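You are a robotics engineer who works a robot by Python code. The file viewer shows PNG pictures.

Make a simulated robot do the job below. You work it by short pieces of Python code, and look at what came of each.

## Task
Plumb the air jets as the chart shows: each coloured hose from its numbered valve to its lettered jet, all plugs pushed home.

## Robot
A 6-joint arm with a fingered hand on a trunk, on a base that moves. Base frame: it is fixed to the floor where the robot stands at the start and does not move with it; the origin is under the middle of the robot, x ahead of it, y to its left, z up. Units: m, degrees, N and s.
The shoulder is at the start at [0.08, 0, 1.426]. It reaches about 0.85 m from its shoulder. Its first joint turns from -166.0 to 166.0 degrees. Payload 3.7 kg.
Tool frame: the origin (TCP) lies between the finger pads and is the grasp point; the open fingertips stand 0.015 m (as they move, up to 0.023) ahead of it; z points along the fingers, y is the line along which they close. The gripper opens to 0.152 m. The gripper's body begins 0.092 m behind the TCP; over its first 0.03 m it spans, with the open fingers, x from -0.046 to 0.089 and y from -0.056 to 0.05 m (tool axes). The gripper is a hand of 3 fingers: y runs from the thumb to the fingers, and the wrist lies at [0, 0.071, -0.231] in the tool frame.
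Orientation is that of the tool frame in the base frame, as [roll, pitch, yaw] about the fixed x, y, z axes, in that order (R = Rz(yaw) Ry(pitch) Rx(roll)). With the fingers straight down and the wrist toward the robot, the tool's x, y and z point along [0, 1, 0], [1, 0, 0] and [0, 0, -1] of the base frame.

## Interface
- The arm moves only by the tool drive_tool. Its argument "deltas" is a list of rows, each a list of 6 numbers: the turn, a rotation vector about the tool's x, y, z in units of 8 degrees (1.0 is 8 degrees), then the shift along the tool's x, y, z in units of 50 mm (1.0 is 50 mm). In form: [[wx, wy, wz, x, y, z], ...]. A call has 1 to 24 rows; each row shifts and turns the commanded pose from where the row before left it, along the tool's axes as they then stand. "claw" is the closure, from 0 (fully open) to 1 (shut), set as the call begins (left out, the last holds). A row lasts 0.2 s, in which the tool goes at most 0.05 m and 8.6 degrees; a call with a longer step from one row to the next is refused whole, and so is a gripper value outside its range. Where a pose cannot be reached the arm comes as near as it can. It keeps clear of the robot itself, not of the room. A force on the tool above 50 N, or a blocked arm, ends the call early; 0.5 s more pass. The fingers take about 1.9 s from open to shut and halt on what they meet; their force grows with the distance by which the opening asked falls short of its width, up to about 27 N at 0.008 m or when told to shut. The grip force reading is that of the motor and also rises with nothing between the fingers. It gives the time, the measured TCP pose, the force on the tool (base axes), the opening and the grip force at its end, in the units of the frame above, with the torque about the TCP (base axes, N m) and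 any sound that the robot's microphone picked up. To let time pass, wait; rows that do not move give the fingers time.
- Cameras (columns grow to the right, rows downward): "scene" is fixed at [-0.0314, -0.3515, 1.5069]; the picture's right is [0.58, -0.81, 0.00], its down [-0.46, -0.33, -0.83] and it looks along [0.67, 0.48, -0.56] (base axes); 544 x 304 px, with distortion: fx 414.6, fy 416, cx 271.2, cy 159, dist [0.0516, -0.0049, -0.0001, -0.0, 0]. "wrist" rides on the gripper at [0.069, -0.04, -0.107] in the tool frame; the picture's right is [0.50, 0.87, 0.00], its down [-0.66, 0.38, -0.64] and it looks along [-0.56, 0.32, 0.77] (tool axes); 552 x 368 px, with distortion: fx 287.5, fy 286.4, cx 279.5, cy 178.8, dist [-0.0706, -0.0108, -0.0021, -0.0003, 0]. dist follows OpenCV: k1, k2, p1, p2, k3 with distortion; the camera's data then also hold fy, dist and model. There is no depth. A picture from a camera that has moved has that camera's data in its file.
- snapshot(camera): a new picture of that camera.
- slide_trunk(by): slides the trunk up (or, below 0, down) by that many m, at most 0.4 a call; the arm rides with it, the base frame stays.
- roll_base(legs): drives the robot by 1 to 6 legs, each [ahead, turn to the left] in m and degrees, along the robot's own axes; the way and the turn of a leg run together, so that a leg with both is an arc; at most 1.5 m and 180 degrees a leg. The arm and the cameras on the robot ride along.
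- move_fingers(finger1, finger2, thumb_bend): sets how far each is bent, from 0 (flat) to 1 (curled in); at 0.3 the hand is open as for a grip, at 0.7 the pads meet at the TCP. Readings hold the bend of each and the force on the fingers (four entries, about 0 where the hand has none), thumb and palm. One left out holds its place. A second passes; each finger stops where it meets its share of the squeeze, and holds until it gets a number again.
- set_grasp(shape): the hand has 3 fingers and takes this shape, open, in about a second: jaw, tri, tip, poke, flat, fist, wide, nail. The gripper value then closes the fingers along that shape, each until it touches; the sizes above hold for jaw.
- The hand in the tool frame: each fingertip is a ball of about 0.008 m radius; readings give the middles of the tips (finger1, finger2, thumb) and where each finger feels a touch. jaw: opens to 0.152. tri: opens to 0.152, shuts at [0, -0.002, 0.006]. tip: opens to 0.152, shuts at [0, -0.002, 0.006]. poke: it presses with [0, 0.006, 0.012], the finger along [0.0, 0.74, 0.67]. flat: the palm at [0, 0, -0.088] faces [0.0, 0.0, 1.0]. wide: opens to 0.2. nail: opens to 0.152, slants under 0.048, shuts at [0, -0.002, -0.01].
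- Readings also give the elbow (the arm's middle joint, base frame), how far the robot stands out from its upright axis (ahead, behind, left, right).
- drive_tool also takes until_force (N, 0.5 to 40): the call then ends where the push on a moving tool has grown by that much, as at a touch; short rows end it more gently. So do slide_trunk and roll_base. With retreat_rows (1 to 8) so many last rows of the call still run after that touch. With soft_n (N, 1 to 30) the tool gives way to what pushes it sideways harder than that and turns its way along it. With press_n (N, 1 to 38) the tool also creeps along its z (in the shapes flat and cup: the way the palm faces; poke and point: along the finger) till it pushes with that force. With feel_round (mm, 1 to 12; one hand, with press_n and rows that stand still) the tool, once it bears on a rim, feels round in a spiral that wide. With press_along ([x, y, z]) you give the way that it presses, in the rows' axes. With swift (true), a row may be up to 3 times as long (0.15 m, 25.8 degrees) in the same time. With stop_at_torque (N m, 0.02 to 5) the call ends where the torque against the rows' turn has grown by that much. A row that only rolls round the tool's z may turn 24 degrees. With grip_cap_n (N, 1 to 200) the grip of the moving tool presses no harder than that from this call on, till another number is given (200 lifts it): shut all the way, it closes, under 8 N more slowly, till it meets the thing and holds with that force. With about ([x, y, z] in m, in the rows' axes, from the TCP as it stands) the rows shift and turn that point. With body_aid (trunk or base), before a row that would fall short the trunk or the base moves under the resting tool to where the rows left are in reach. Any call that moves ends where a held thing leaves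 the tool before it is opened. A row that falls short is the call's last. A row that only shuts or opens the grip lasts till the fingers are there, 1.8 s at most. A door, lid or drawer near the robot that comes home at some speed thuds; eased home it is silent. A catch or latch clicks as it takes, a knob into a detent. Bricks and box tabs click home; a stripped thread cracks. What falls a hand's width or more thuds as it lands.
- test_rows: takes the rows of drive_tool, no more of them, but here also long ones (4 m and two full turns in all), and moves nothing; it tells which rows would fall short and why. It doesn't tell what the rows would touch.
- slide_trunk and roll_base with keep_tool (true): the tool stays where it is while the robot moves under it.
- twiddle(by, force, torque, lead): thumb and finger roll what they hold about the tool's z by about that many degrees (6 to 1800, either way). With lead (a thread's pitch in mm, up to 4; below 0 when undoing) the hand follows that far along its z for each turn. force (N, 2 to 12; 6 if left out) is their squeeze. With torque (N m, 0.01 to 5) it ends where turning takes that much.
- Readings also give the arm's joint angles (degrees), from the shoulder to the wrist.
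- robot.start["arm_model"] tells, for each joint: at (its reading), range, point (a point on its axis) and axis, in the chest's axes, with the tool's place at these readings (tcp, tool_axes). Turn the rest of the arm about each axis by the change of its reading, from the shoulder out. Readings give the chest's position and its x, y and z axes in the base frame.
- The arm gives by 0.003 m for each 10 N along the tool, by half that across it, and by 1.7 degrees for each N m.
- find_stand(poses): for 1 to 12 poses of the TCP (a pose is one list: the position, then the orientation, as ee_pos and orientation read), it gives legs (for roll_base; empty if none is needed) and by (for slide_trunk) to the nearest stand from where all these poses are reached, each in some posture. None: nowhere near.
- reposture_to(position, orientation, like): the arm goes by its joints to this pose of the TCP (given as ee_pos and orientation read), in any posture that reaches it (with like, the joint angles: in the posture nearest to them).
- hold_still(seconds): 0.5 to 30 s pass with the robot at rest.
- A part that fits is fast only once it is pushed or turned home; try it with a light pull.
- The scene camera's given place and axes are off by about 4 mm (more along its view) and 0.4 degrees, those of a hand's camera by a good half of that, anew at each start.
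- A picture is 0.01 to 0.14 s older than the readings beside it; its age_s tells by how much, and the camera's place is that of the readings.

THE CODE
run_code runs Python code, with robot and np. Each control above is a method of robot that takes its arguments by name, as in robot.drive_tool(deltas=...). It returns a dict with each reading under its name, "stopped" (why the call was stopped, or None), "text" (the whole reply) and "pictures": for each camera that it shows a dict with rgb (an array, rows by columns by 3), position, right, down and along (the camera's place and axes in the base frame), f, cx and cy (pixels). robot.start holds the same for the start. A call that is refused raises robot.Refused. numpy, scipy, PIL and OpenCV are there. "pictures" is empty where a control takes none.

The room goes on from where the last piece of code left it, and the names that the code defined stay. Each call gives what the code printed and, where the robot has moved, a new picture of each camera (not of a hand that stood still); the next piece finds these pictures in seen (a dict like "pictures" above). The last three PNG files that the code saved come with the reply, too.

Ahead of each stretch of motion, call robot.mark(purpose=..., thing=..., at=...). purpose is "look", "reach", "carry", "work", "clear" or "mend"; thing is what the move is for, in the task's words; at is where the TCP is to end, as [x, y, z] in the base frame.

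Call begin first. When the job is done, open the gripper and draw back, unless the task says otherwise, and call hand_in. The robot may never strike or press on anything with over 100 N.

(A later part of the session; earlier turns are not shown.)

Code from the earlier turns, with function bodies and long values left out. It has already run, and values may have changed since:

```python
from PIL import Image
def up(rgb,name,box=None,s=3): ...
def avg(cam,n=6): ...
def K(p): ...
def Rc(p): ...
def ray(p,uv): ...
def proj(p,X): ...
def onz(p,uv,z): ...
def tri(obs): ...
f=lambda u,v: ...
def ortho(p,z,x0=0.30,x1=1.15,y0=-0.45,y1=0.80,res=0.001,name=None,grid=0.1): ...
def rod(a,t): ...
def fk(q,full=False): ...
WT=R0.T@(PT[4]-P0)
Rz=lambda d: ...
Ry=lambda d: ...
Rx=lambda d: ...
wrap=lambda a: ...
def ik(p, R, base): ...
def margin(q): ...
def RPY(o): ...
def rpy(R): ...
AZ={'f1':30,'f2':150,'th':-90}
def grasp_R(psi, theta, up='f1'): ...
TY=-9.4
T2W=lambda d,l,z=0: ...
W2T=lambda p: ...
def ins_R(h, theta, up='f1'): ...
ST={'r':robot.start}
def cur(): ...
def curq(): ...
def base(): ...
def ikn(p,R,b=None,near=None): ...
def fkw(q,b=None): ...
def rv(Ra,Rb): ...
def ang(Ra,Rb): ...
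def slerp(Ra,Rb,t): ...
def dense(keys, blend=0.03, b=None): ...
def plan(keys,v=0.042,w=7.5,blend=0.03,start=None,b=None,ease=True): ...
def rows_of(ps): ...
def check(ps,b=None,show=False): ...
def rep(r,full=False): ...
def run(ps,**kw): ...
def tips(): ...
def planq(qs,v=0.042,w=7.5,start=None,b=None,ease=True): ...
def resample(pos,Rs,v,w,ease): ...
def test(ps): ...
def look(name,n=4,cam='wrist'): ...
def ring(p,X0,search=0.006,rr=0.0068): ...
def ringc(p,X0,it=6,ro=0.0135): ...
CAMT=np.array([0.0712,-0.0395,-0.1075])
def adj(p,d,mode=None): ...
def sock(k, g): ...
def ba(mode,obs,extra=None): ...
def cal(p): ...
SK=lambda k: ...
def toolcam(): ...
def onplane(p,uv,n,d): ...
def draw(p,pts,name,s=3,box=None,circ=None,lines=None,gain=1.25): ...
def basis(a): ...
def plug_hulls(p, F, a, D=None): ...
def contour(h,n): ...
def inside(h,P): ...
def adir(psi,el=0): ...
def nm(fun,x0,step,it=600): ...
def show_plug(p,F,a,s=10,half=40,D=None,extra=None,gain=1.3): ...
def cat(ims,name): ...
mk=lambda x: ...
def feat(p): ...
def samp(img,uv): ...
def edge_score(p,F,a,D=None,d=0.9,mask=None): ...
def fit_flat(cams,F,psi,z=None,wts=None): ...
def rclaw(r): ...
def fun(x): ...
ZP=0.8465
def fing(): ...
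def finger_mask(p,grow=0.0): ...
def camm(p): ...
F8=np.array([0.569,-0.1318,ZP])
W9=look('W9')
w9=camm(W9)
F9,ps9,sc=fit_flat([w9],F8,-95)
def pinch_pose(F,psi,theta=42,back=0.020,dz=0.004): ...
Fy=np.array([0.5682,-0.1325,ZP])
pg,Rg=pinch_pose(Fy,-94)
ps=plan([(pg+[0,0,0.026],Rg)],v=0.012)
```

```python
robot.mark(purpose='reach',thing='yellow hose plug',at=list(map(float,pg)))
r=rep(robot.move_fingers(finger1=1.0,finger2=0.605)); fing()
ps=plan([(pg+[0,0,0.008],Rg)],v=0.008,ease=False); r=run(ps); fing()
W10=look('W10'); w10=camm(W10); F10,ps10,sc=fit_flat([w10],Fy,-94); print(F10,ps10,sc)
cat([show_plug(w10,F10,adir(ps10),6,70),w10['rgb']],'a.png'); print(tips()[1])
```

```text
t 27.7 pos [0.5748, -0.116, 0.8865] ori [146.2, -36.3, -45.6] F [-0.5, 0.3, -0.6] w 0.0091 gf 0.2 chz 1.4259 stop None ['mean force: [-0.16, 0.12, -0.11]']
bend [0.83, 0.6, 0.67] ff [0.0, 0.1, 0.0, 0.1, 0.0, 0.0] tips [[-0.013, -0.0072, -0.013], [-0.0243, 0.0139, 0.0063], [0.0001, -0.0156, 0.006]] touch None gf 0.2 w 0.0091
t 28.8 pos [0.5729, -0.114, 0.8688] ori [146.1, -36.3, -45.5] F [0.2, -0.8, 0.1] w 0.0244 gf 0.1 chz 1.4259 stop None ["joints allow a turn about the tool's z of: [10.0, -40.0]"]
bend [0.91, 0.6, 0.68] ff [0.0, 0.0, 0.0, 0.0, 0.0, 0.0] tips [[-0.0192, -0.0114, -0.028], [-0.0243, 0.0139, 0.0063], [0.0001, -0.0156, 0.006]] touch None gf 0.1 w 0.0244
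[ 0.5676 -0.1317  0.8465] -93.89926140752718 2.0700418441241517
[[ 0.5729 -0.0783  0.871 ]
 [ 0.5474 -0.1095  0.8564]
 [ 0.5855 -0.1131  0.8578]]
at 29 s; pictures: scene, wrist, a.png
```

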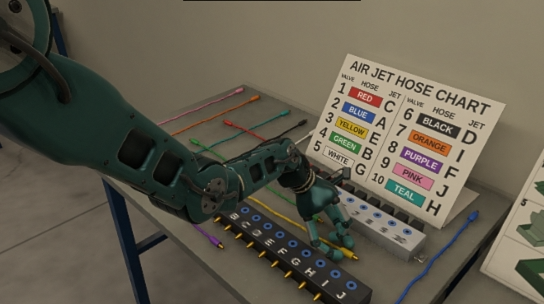

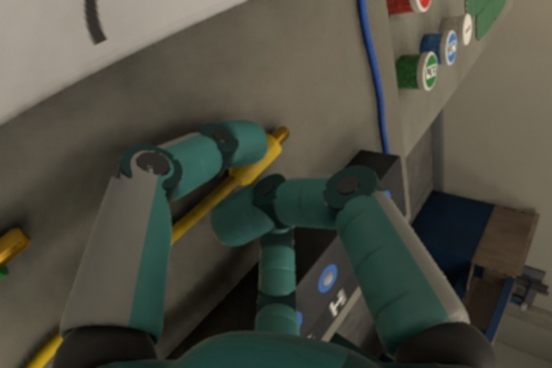

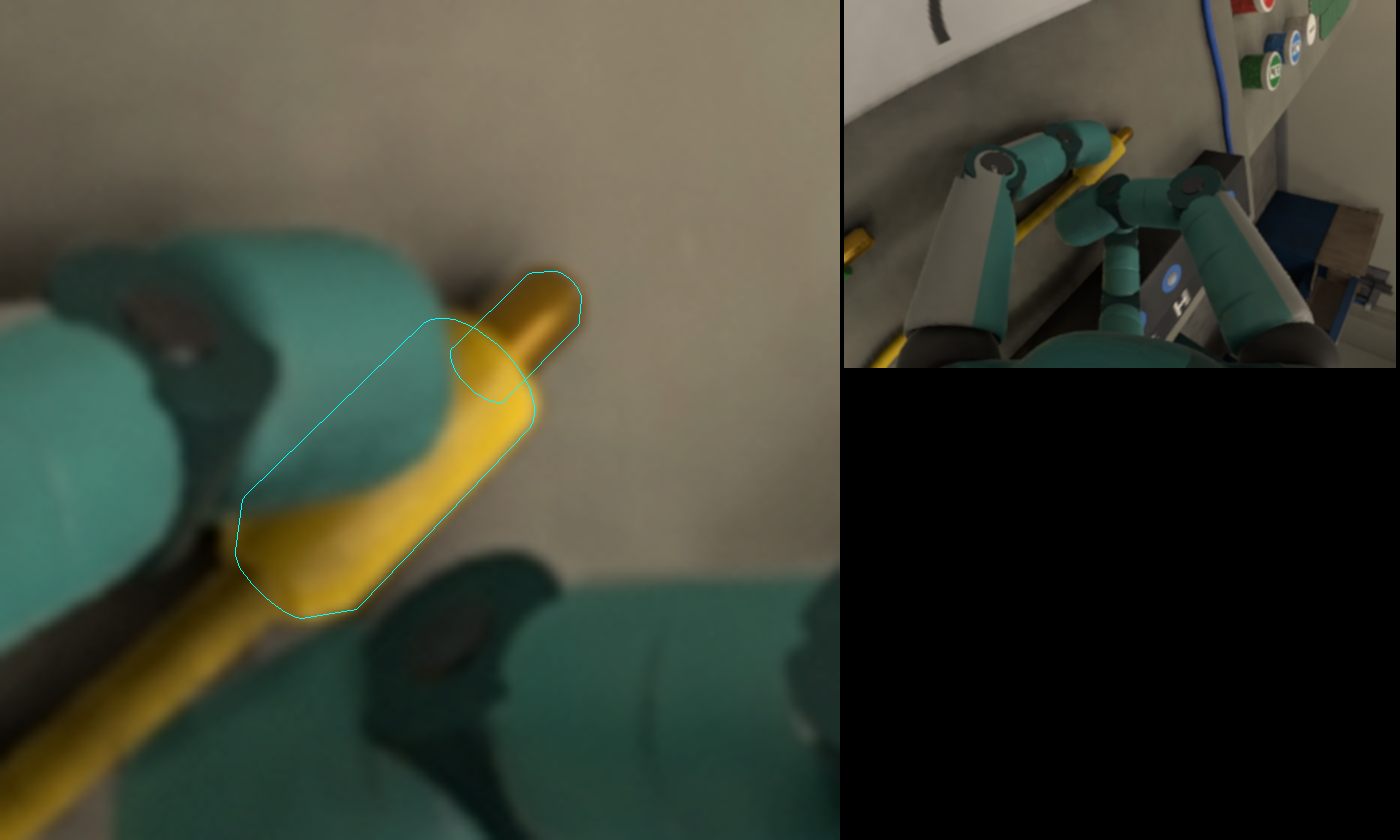

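```python
pg,Rg=pinch_pose(np.array([0.5678,-0.132,ZP]),-94)
r=run(plan([(pg+[0,0,-0.005],Rg)],v=0.004,ease=False),until_force=3); fing(); print(tips()[1])
r=rep(robot.move_fingers(finger2=0.72)); fing(); print(tips()[1])
W11=look('W11'); S11=look('S11',cam='scene'); up(W11['rgb'],'w.png',(150,80,410,260),5); up(S11['rgb'],'s.png',(300,200,390,280),12)
```

```text
t 30.2 pos [0.573, -0.1147, 0.8624] ori [146.1, -36.3, -45.5] F [-0.5, 1.6, 2.5] w 0.0399 gf 1.0 chz 1.4259 stop stopped in row 4: the force on the tool changed by as much as was asked; the commanded pose now lies on the row's line, as far along as the tool got ['touch: [-, [-0.0254, 0.0083, 0.0159], -]', "joints allow a turn about the tool's z of: [10.0, -40.0]", "stopped in row 4: the force on the tool changed by as much as was asked; the commanded pose now lies on the row's line, as far along as the tool got"]
bend [0.99, 0.6, 0.68] ff [0.1, 2.4, 0.0, 0.0, 0.0, 0.0] tips [[-0.0193, -0.0101, -0.0456], [-0.0229, 0.0126, 0.0073], [0.0001, -0.0156, 0.006]] touch [None, [-0.0254, 0.0083, 0.0159], None] gf 1.0 w 0.0399
[[ 0.5728 -0.0663  0.8769]
 [ 0.5493 -0.1113  0.8496]
 [ 0.5856 -0.1138  0.8514]]
t 31.1 pos [0.5735, -0.1128, 0.8601] ori [146.2, -36.2, -45.7] F [0.5, 1.1, 0.3] w 0.0419 gf 0.4 chz 1.4259 stop None ['mean force: [-0.02, 0.24, 1.36]']
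bend [1.0, 0.63, 0.68] ff [0.0, 0.1, 0.0, 0.0, 0.0, 0.0] tips [[-0.0187, -0.0111, -0.0477], [-0.0167, 0.0102, 0.0074], [0.0001, -0.0156, 0.006]] touch None gf 0.4 w 0.0419
[[ 0.5748 -0.0629  0.8761]
 [ 0.5553 -0.1122  0.8499]
 [ 0.5861 -0.1119  0.8491]]
at 31 s; pictures: scene, wrist, w.png, s.png
```

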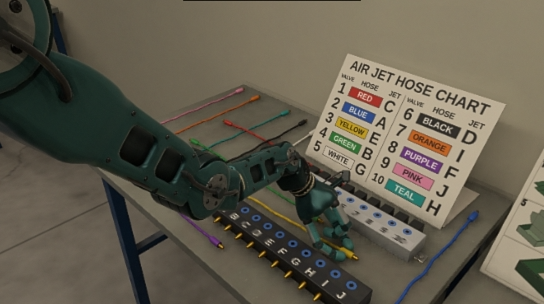

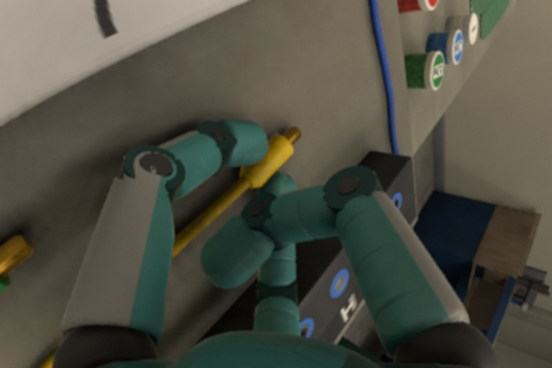

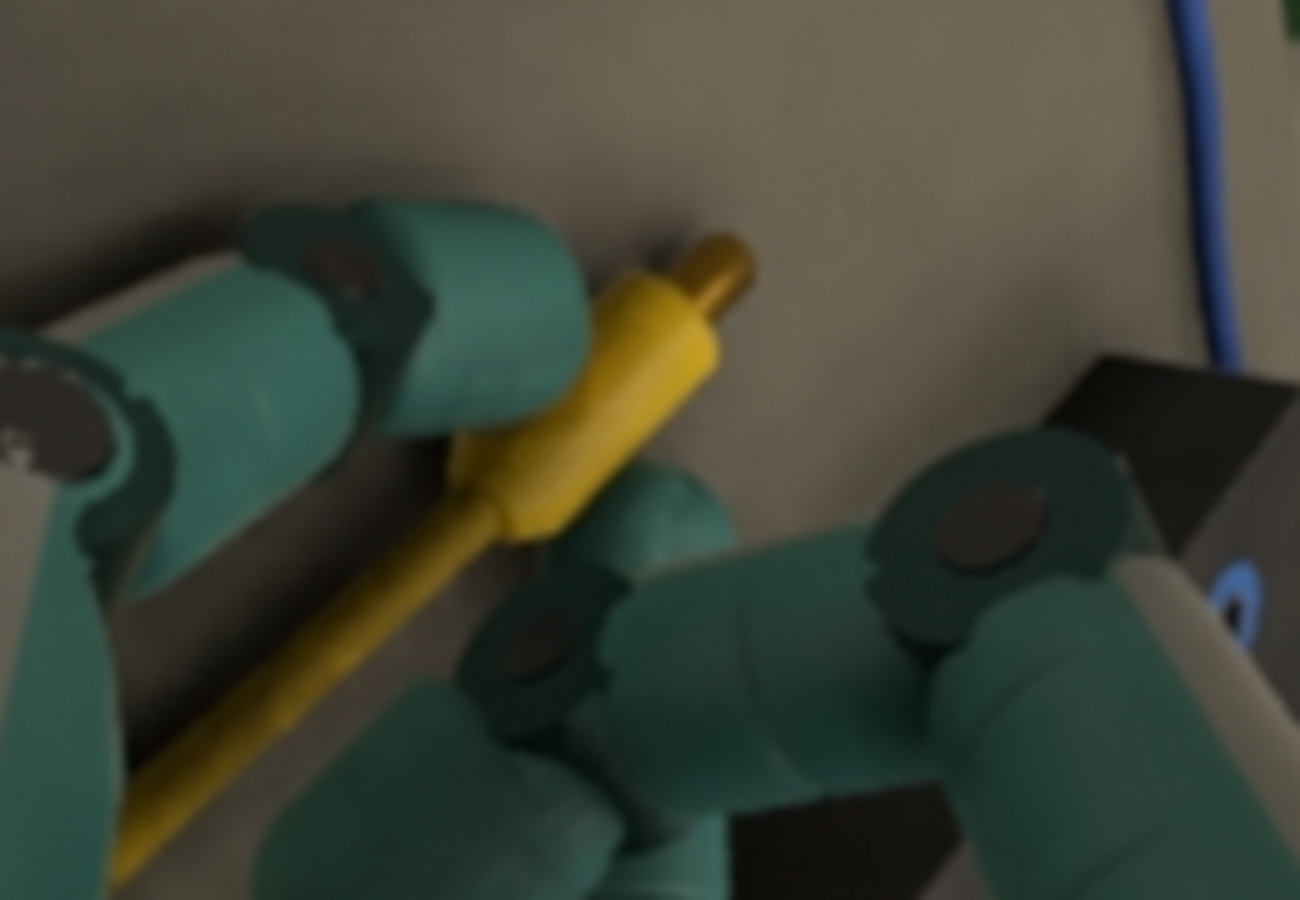

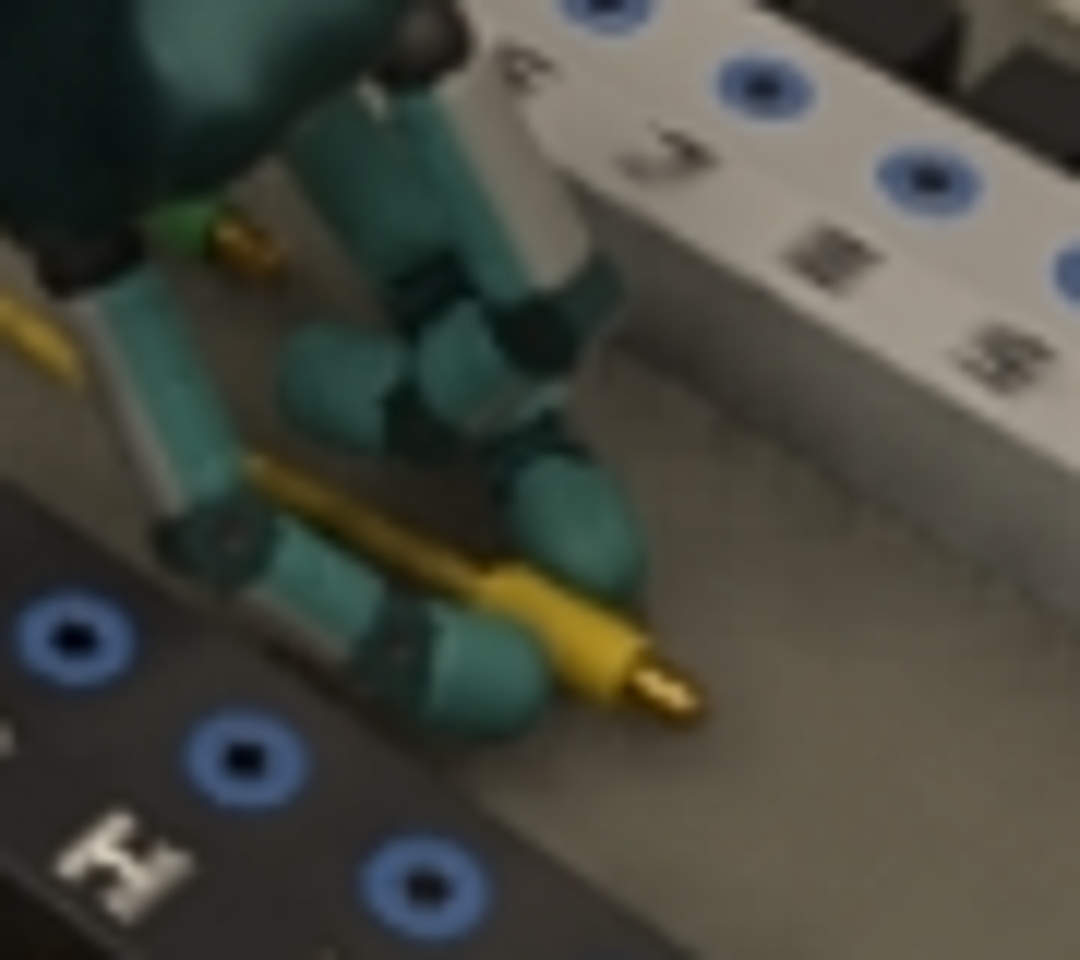

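```python
r=rep(robot.hold_still(seconds=1.0)); fing(); print(tips()[1])
r=rep(robot.hold_still(seconds=1.0)); fing(); print(tips()[1])
W11=look('W11'); S11=look('S11',cam='scene'); up(W11['rgb'],'w.png',(150,80,410,260),5)
```

```text
t 32.1 pos [0.5735, -0.1127, 0.8602] ori [146.2, -36.3, -45.6] F [0.5, -0.5, 0.5] w 0.0419 gf 0.1 chz 1.4259 stop None ['mean force: [-0.2, -0.08, 0.15]']
bend [1.0, 0.63, 0.68] ff [0.1, 0.2, 0.1, 0.0, 0.0, 0.0] tips [[-0.0187, -0.0111, -0.0477], [-0.0167, 0.0102, 0.0074], [0.0001, -0.0156, 0.006]] touch None gf 0.1 w 0.0419
[[ 0.5746 -0.0628  0.8761]
 [ 0.5553 -0.1121  0.8499]
 [ 0.5861 -0.1118  0.8492]]
t 33.1 pos [0.5735, -0.1127, 0.8602] ori [146.2, -36.3, -45.6] F [-0.5, 0.5, -0.2] w 0.0419 gf 0.2 chz 1.4259 stop None ['mean force: [-0.22, 0.2, 0.16]']
bend [1.0, 0.63, 0.68] ff [0.1, 0.1, 0.1, 0.0, 0.0, 0.0] tips [[-0.0187, -0.0111, -0.0477], [-0.0167, 0.0102, 0.0074], [0.0001, -0.0156, 0.006]] touch None gf 0.2 w 0.0419
[[ 0.5746 -0.0628  0.8761]
 [ 0.5553 -0.1121  0.8499]
 [ 0.5861 -0.1118  0.8492]]
at 33 s; pictures: scene, wrist, w.png
```

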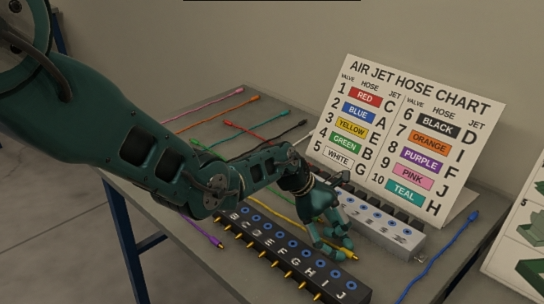

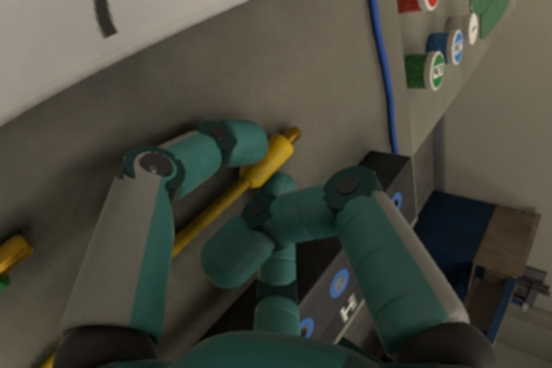

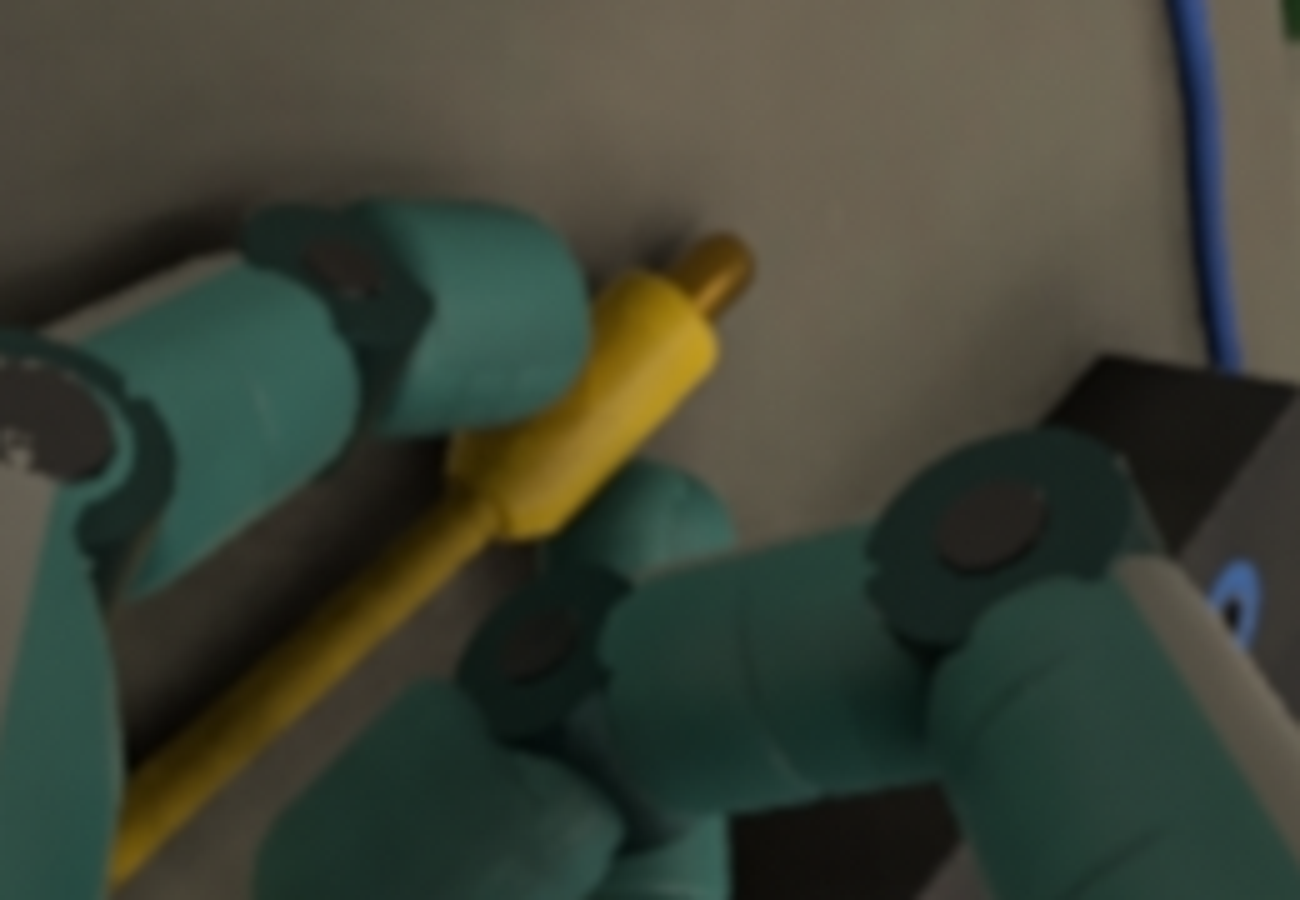

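```python
r=rep(robot.move_fingers(finger2=0.72)); fing(); print(tips()[1])
r=rep(robot.hold_still(seconds=0.6)); fing(); print(tips()[1])
W11=look('W11'); up(W11['rgb'],'w.png',(150,80,410,260),5)
```

```text
t 34.2 pos [0.5719, -0.1127, 0.8622] ori [146.2, -36.3, -45.6] F [-0.1, -0.1, 1.4] w 0.0429 gf 4.7 chz 1.4259 stop None ['mean force: [0.13, 0.07, 0.77]', 'touch: [-, [-0.0088, 0.0002, 0.0072], [-0.0045, -0.0152, 0.0091]]']
bend [1.0, 0.68, 0.35] ff [0.0, 3.8, 0.1, 0.1, 5.7, 0.0] tips [[-0.0187, -0.0111, -0.0477], [-0.0102, 0.0064, 0.0058], [-0.0007, -0.0176, 0.0069]] touch [None, [-0.0088, 0.0002, 0.0072], [-0.0045, -0.0152, 0.0091]] gf 4.7 w 0.0429
[[ 0.573  -0.0628  0.8781]
 [ 0.5606 -0.1133  0.8551]
 [ 0.5856 -0.1113  0.8493]]
t 34.8 pos [0.572, -0.1127, 0.8621] ori [146.2, -36.3, -45.6] F [0.5, 0.2, 1.7] w 0.0428 gf 4.0 chz 1.4259 stop None ['mean force: [0.01, -0.26, 1.78]', 'touch: [-, [-0.0083, 0.0005, 0.0076], [-0.005, -0.0163, 0.0091]]']
bend [1.0, 0.68, 0.35] ff [0.0, 3.5, 0.0, 0.0, 5.5, 0.0] tips [[-0.0187, -0.0111, -0.0477], [-0.0114, 0.0067, 0.0068], [-0.0007, -0.0176, 0.0069]] touch [None, [-0.0083, 0.0005, 0.0076], [-0.005, -0.0163, 0.0091]] gf 4.0 w 0.0428
[[ 0.5731 -0.0628  0.878 ]
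 [ 0.5597 -0.1135  0.8538]
 [ 0.5857 -0.1113  0.8492]]
at 35 s; pictures: scene, wrist, w.png
```

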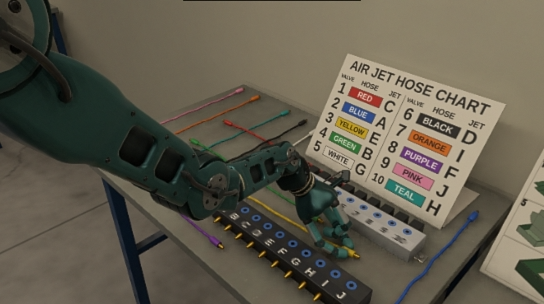

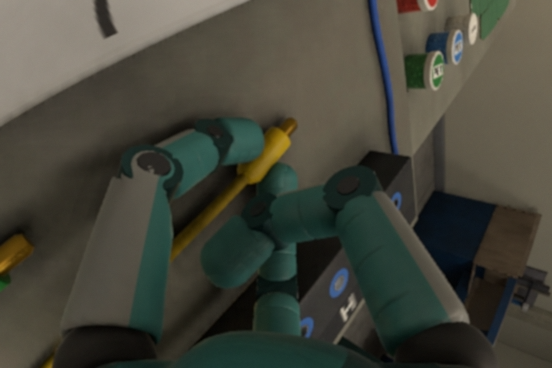

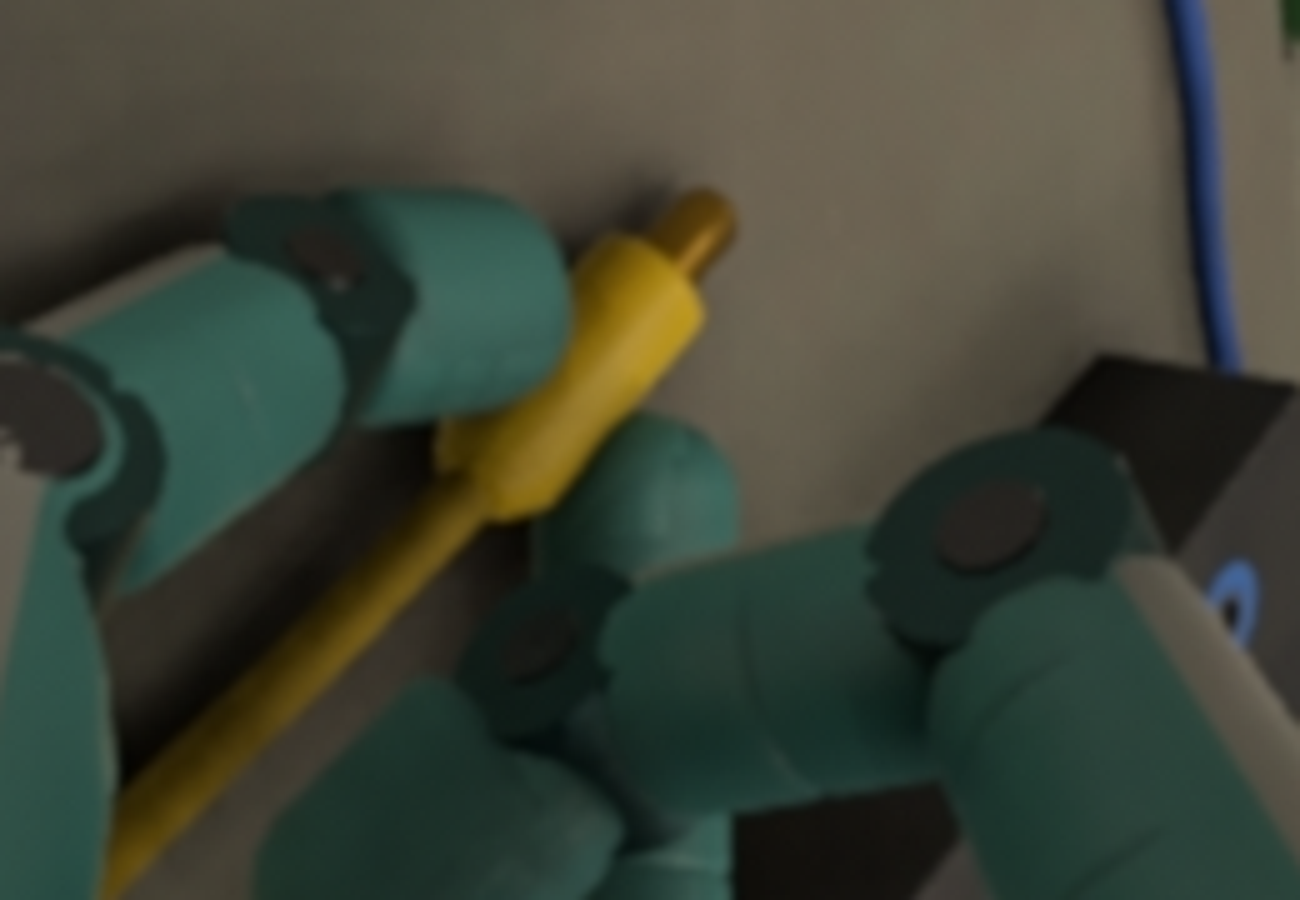

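```python
robot.mark(purpose='carry',thing='yellow hose plug',at=[0.572,-0.113,0.91])
pe,Re=cur()
r=run(plan([(pe+[0,0,0.045],Re)],v=0.012),grip_cap_n=200); fing()
W12=look('W12')
r=rep(robot.move_fingers(finger2=0.76)); fing(); print(tips()[1])
W13=look('W13'); S13=look('S13',cam='scene'); up(W12['rgb'],'w0.png',(180,90,380,240),5); up(W13['rgb'],'w.png',(180,90,380,240),5); up(S13['rgb'],'s.png',(200,150,400,290),7)
```

```text
t 36.3 pos [0.573, -0.1158, 0.9054] ori [146.1, -36.3, -45.5] F [0.2, 0.3, 0.2] w 0.0433 gf 3.4 chz 1.4259 stop None ['touch: [-, [-0.0086, -0.0004, 0.0083], [-0.0036, -0.0123, 0.0084]]', "joints allow a turn about the tool's z of: [20.0, -60.0]"]
bend [1.0, 0.68, 0.35] ff [0.0, 3.1, 0.1, 0.1, 3.2, 0.0] tips [[-0.0187, -0.0111, -0.0477], [-0.0108, 0.0056, 0.0058], [-0.0007, -0.0176, 0.0069]] touch [None, [-0.0086, -0.0004, 0.0083], [-0.0036, -0.0123, 0.0084]] gf 3.4 w 0.0433
t 37.2 pos [0.573, -0.1156, 0.9055] ori [146.3, -36.3, -45.7] F [0.5, 0.2, -0.8] w 0.0444 gf 6.6 chz 1.4259 stop None ['mean force: [0.21, 0.32, -0.14]', 'touch: [-, [-0.007, -0.0018, 0.0086], [-0.0034, -0.0144, 0.0087]]']
bend [1.0, 0.71, 0.34] ff [0.0, 6.7, 0.1, 0.1, 7.0, 0.0] tips [[-0.0187, -0.0111, -0.0477], [-0.0073, 0.0036, 0.0051], [0.0002, -0.0183, 0.0075]] touch [None, [-0.007, -0.0018, 0.0086], [-0.0034, -0.0144, 0.0087]] gf 6.6 w 0.0444
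[[ 0.5742 -0.0657  0.9214]
 [ 0.5657 -0.1164  0.8994]
 [ 0.5878 -0.1149  0.8924]]
at 37 s; pictures: scene, wrist, w0.png, w.png, s.png
```

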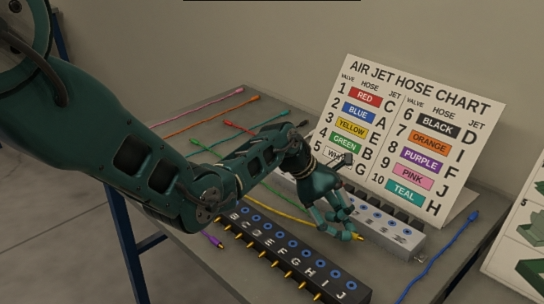

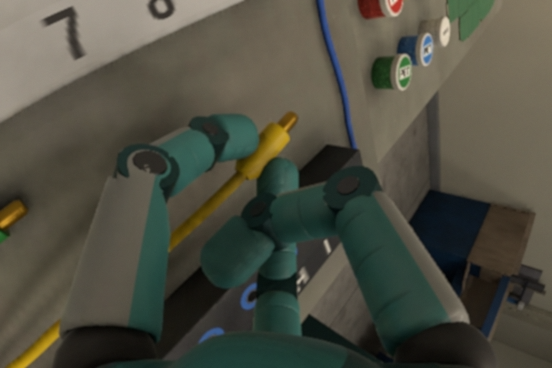

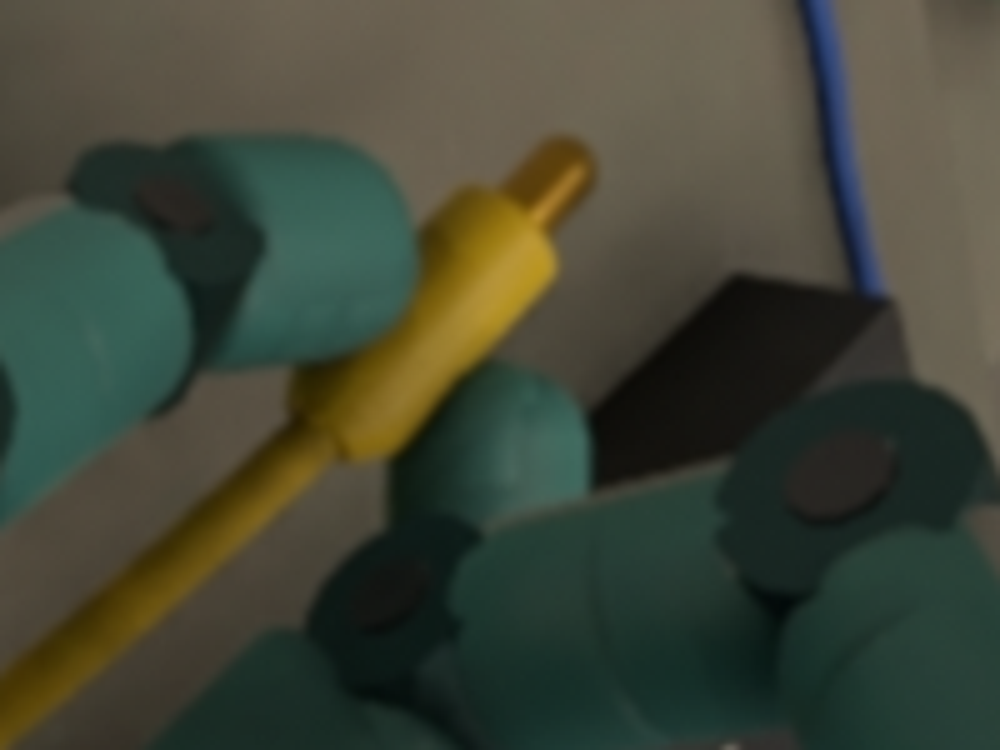

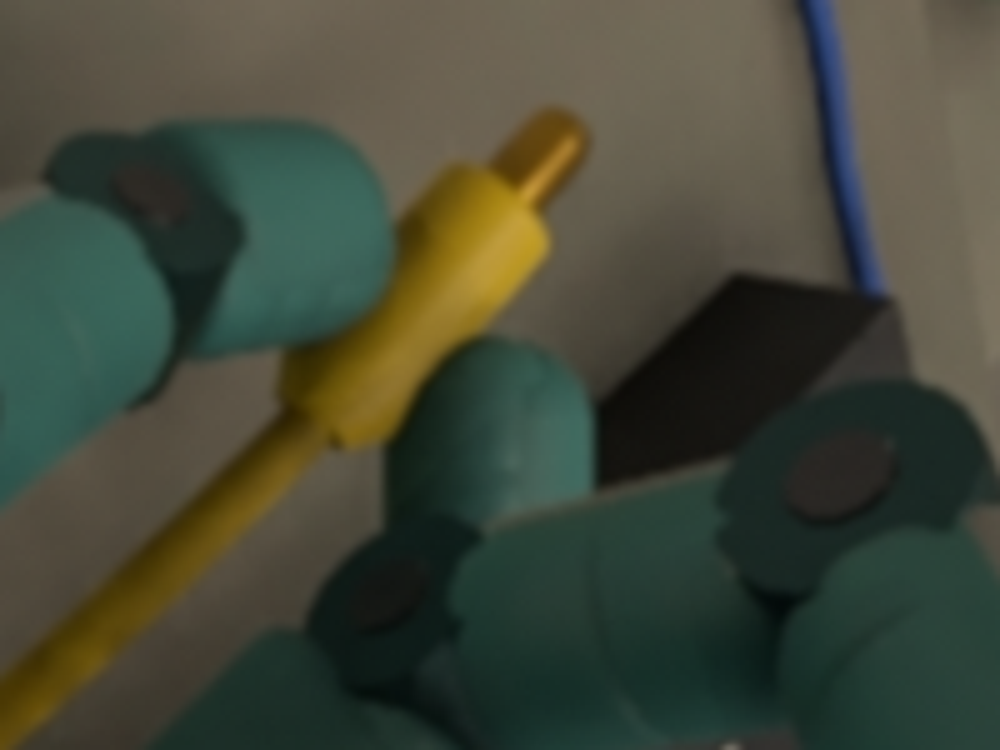

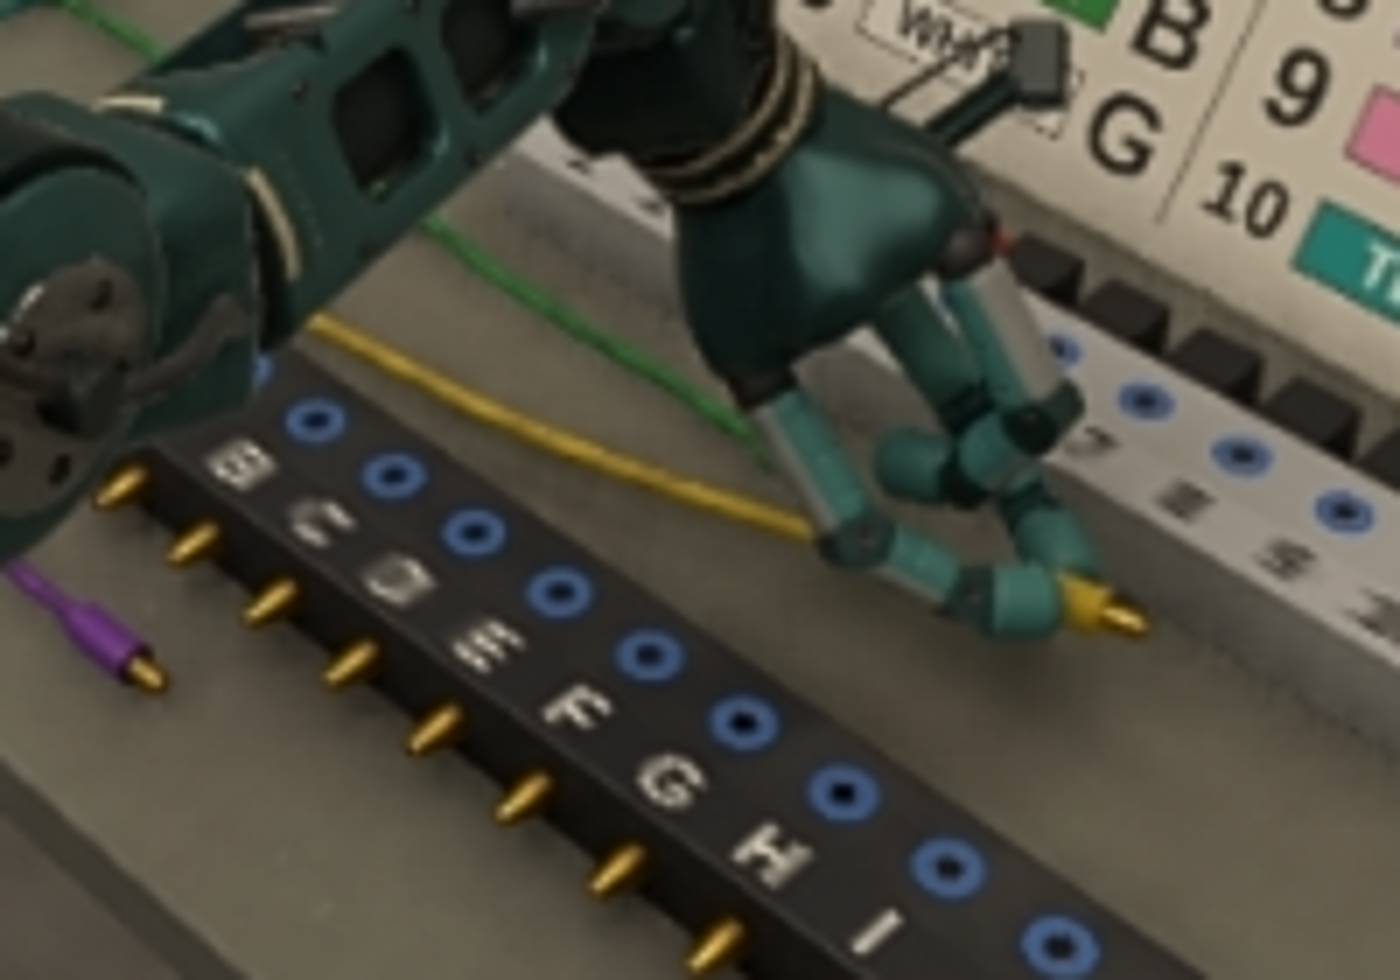

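```python
def fit_hand(w,F0,a0,s=None,ws=0.6,prior=None,verbose=True):
    # F0,a0 in the tool frame; returns the same. prior: point (tool) that the axis should pass through
    pe,Re=w['ee']; e1,e2=basis(a0)
    def un(x):
        a=a0+e1*x[3]+e2*x[4]; return x[:3],a/np.linalg.norm(a)
    def fun(x):
        F,a=un(x); v=edge_score(w,pe+Re@F,Re@a)
        if s is not None: v+=ws*edge_score(s,pe+Re@F,Re@a)
        if prior is not None:
            d=prior-F; d=d-a*(d@a); v-=0.03*(d@d)/0.002**2
        return -v
    rs=np.random.RandomState(0); res=[]
    for i in range(7):
        x0=np.r_[F0,0,0]+(rs.randn(5)*[.0012,.0012,.0012,.1,.1] if i else 0); res.append(nm(fun,x0,[.001,.001,.001,.06,.06],500))
    res.sort(key=lambda t:t[1]); x,v=nm(fun,res[0][0],[.0005,.0005,.0005,.03,.03],400)
    if verbose:
        for xx,vv in res[:3]: print('  ',*un(xx),round(vv,3))
    return un(x)
def touchmid():
    t=ST['r']['touch']; return (np.array(t[1])+np.array(t[2]))/2
w13,s13=camm(W13),camm(S13); pe,Re=cur()
a0=Re.T@adir(-90,8); m=touchmid(); print(m,a0)
Fh,ah=fit_hand(w13,m+a0*0.02,a0,s13,prior=m); print(Fh,ah,Re@ah,'back',(Fh-m)@ah,'theta',np.degrees(np.arccos(ah[2])))
Fh2,ah2=fit_hand(w13,m+a0*0.02,a0,None,prior=m); print(Fh2,ah2,Re@ah2)
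cat([show_plug(w13,pe+Re@Fh,Re@ah,8,50),show_plug(s13,pe+Re@Fh,Re@ah,16,25)],'a.png')
cat([show_plug(w13,pe+Re@Fh2,Re@ah2,8,50),show_plug(s13,pe+Re@Fh2,Re@ah2,16,25)],'b.png')
def ins_R(h,a):
    # a: plug axis in the tool; result points it straight down with the hand leaning toward world azimuth h
    b=np.array([0,0,-1.]); b=b-a*(b@a); b/=np.linalg.norm(b)
    D=np.array([0,0,-1.]); hh=adir(h)
    return np.array([D,hh,np.cross(D,hh)]).T@np.array([a,b,np.cross(a,b)])
for h in range(-180,180,30):
    R=ins_R(h+TY,ah); print(h,'wrist',W2T(R@(WT-Fh)),'cam',W2T(R@(CAMT-Fh)),[(np.round(q),round(margin(q))) for q in ik(SK('E')-R@Fh,R,base())[:1]])
```

```text
[-0.0052 -0.0081  0.0086] [0.6536 0.4048 0.6395]
   [ 0.0056 -0.0017  0.0223] [0.5988 0.3403 0.725 ] -3.548
   [ 0.0056 -0.0017  0.0223] [0.5932 0.3403 0.7296] -3.547
   [ 0.0056 -0.0017  0.0223] [0.5994 0.3378 0.7257] -3.546
[ 0.0056 -0.0017  0.0223] [0.5988 0.3403 0.7251] [ 0.0178 -0.9996  0.0205] back 0.018573274613508602 theta 43.52682755921889
   [ 0.0061 -0.002   0.0215] [0.6148 0.3379 0.7126] -2.2
   [ 0.0059 -0.0019  0.0218] [0.6193 0.3387 0.7084] -2.2
   [ 0.0062 -0.002   0.0214] [0.6178 0.3404 0.7089] -2.198
[ 0.0061 -0.002   0.0215] [0.6148 0.3379 0.7126] [ 0.0295 -0.9989  0.0373]
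-180 wrist [-0.1965  0.0656  0.1621] cam [-0.1172 -0.0653  0.0677] [(array([-24.,  -5.,  93., -70., -70., -55.]), 45)]
-150 wrist [-0.203  -0.0414  0.1621] cam [-0.0688 -0.1151  0.0677] [(array([ -1., -13., 100., -42., -23., -95.]), 47)]
-120 wrist [-0.1551 -0.1374  0.1621] cam [-0.002  -0.1341  0.0677] [(array([ 22.,  -5.,  92.,  61., -39., 151.]), 21)]
-90 wrist [-0.0656 -0.1965  0.1621] cam [ 0.0653 -0.1172  0.0677] [(array([ 28.,  14.,  70.,  71., -71., 129.]), 43)]
-60 wrist [ 0.0414 -0.203   0.1621] cam [ 0.1151 -0.0688  0.0677] []
-30 wrist [ 0.1374 -0.1551  0.1621] cam [ 0.1341 -0.002   0.0677] []
0 wrist [ 0.1965 -0.0656  0.1621] cam [0.1172 0.0653 0.0677] []
30 wrist [0.203  0.0414 0.1621] cam [0.0688 0.1151 0.0677] []
60 wrist [0.1551 0.1374 0.1621] cam [0.002  0.1341 0.0677] []
90 wrist [0.0656 0.1965 0.1621] cam [-0.0653  0.1172  0.0677] []
120 wrist [-0.0414  0.203   0.1621] cam [-0.1151  0.0688  0.0677] []
150 wrist [-0.1374  0.1551  0.1621] cam [-0.1341  0.002   0.0677] [(array([ -31.,   12.,   71.,  -68., -103.,  -39.]), 12)]
at 37 s; pictures: a.png, b.png
```

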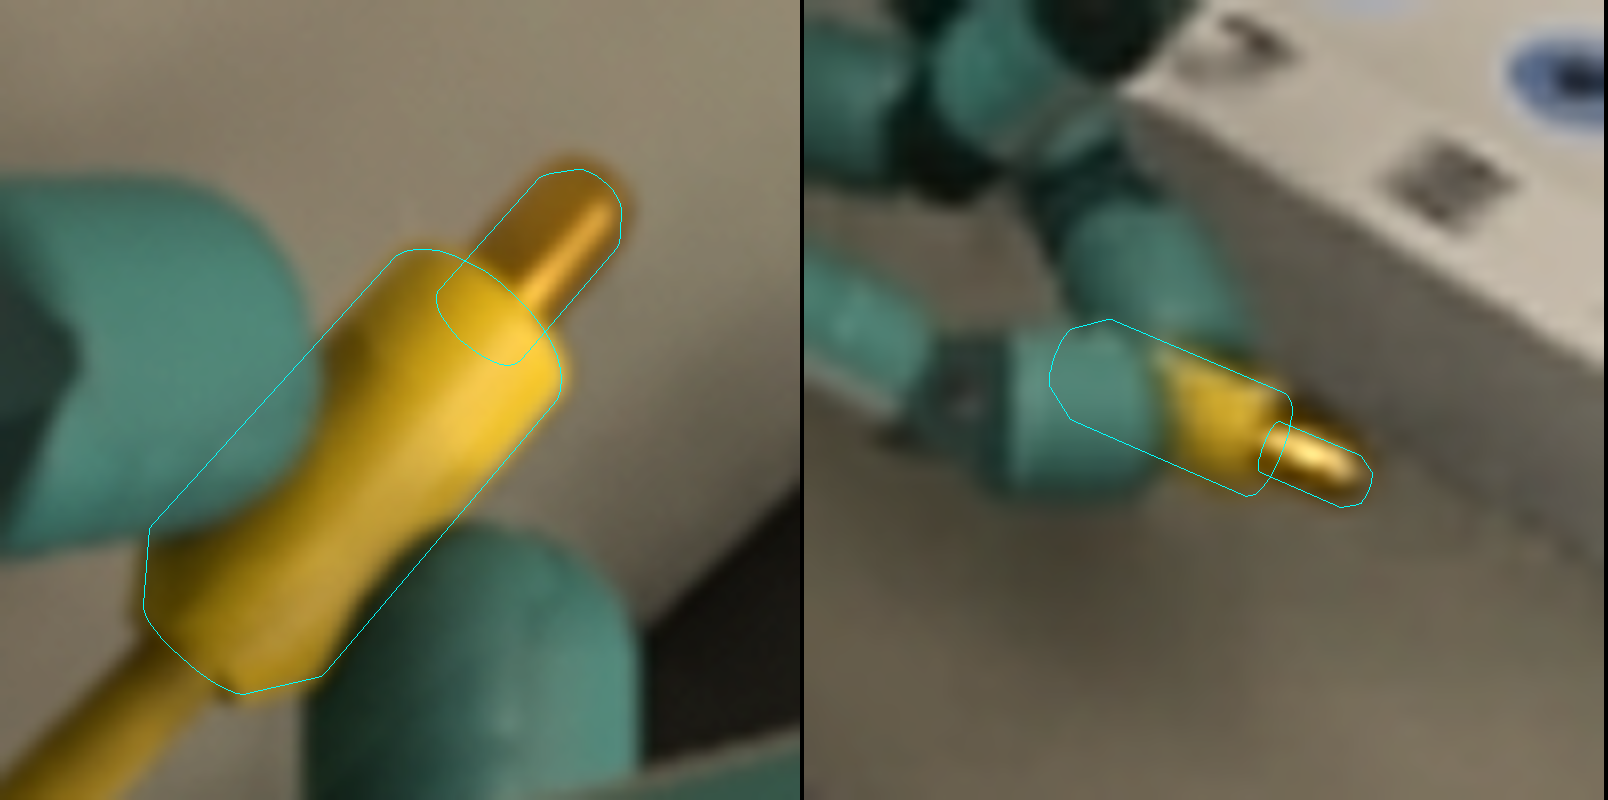

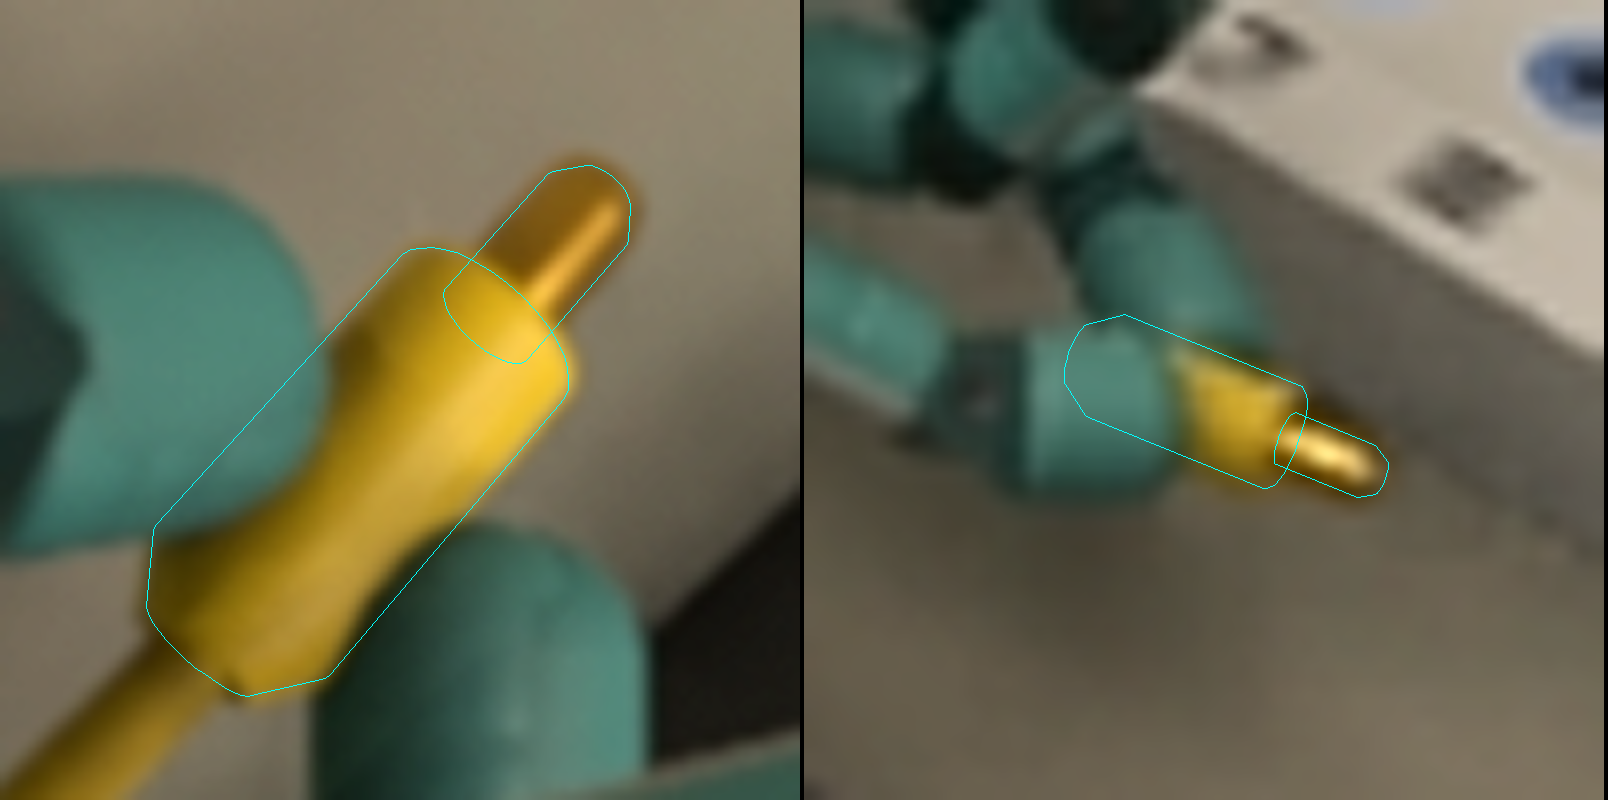

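```python
pe,Re=cur()
def pitch(R,a,deg):
    # turn the hand so that the plug's tip goes down by deg
    aw=R@a; ax=np.cross([0,0,1.],aw); ax/=np.linalg.norm(ax); return rod(ax,np.radians(deg))@R
R1=pitch(Re,ah,25); p1=T2W(0.585,-0.165,0.93)
ps=plan([(p1,R1)],v=0.022); print(check(ps)); print(test(ps))
robot.mark(purpose='carry',thing='yellow hose',at=list(map(float,p1)))
r=run(ps); fing()
S14=look('S14',cam='scene'); up(S14['rgb'],'s.png',(130,100,440,304),5)
```

```text
rows 8 margin 30 maxstep 6 minJ6 60 end [ 26.  31.  68.  14. -74. 114.]
every row is in reach
fingertips at the last pose, as now bent (base frame): [[0.552, -0.218, 0.966], [0.544, -0.255, 0.925], [0.566, -0.25, 0.918]]
t 39.1 pos [0.5501, -0.257, 0.9289] ori [163.9, -17.2, -53.5] F [-0.2, 0.9, -0.2] w 0.0444 gf 6.0 chz 1.4259 stop None ['touch: [-, [-0.0068, -0.0014, 0.0094], [-0.0031, -0.0148, 0.0085]]', "joints allow a turn about the tool's z of: [50.0, -60.0]"]
bend [1.0, 0.71, 0.34] ff [0.0, 6.7, 0.1, 0.1, 6.5, 0.0] tips [[-0.0187, -0.0111, -0.0477], [-0.0073, 0.0036, 0.0051], [0.0002, -0.0183, 0.0075]] touch [None, [-0.0068, -0.0014, 0.0094], [-0.0031, -0.0148, 0.0085]] gf 6.0 w 0.0444
at 39 s; pictures: scene, wrist, s.png
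```

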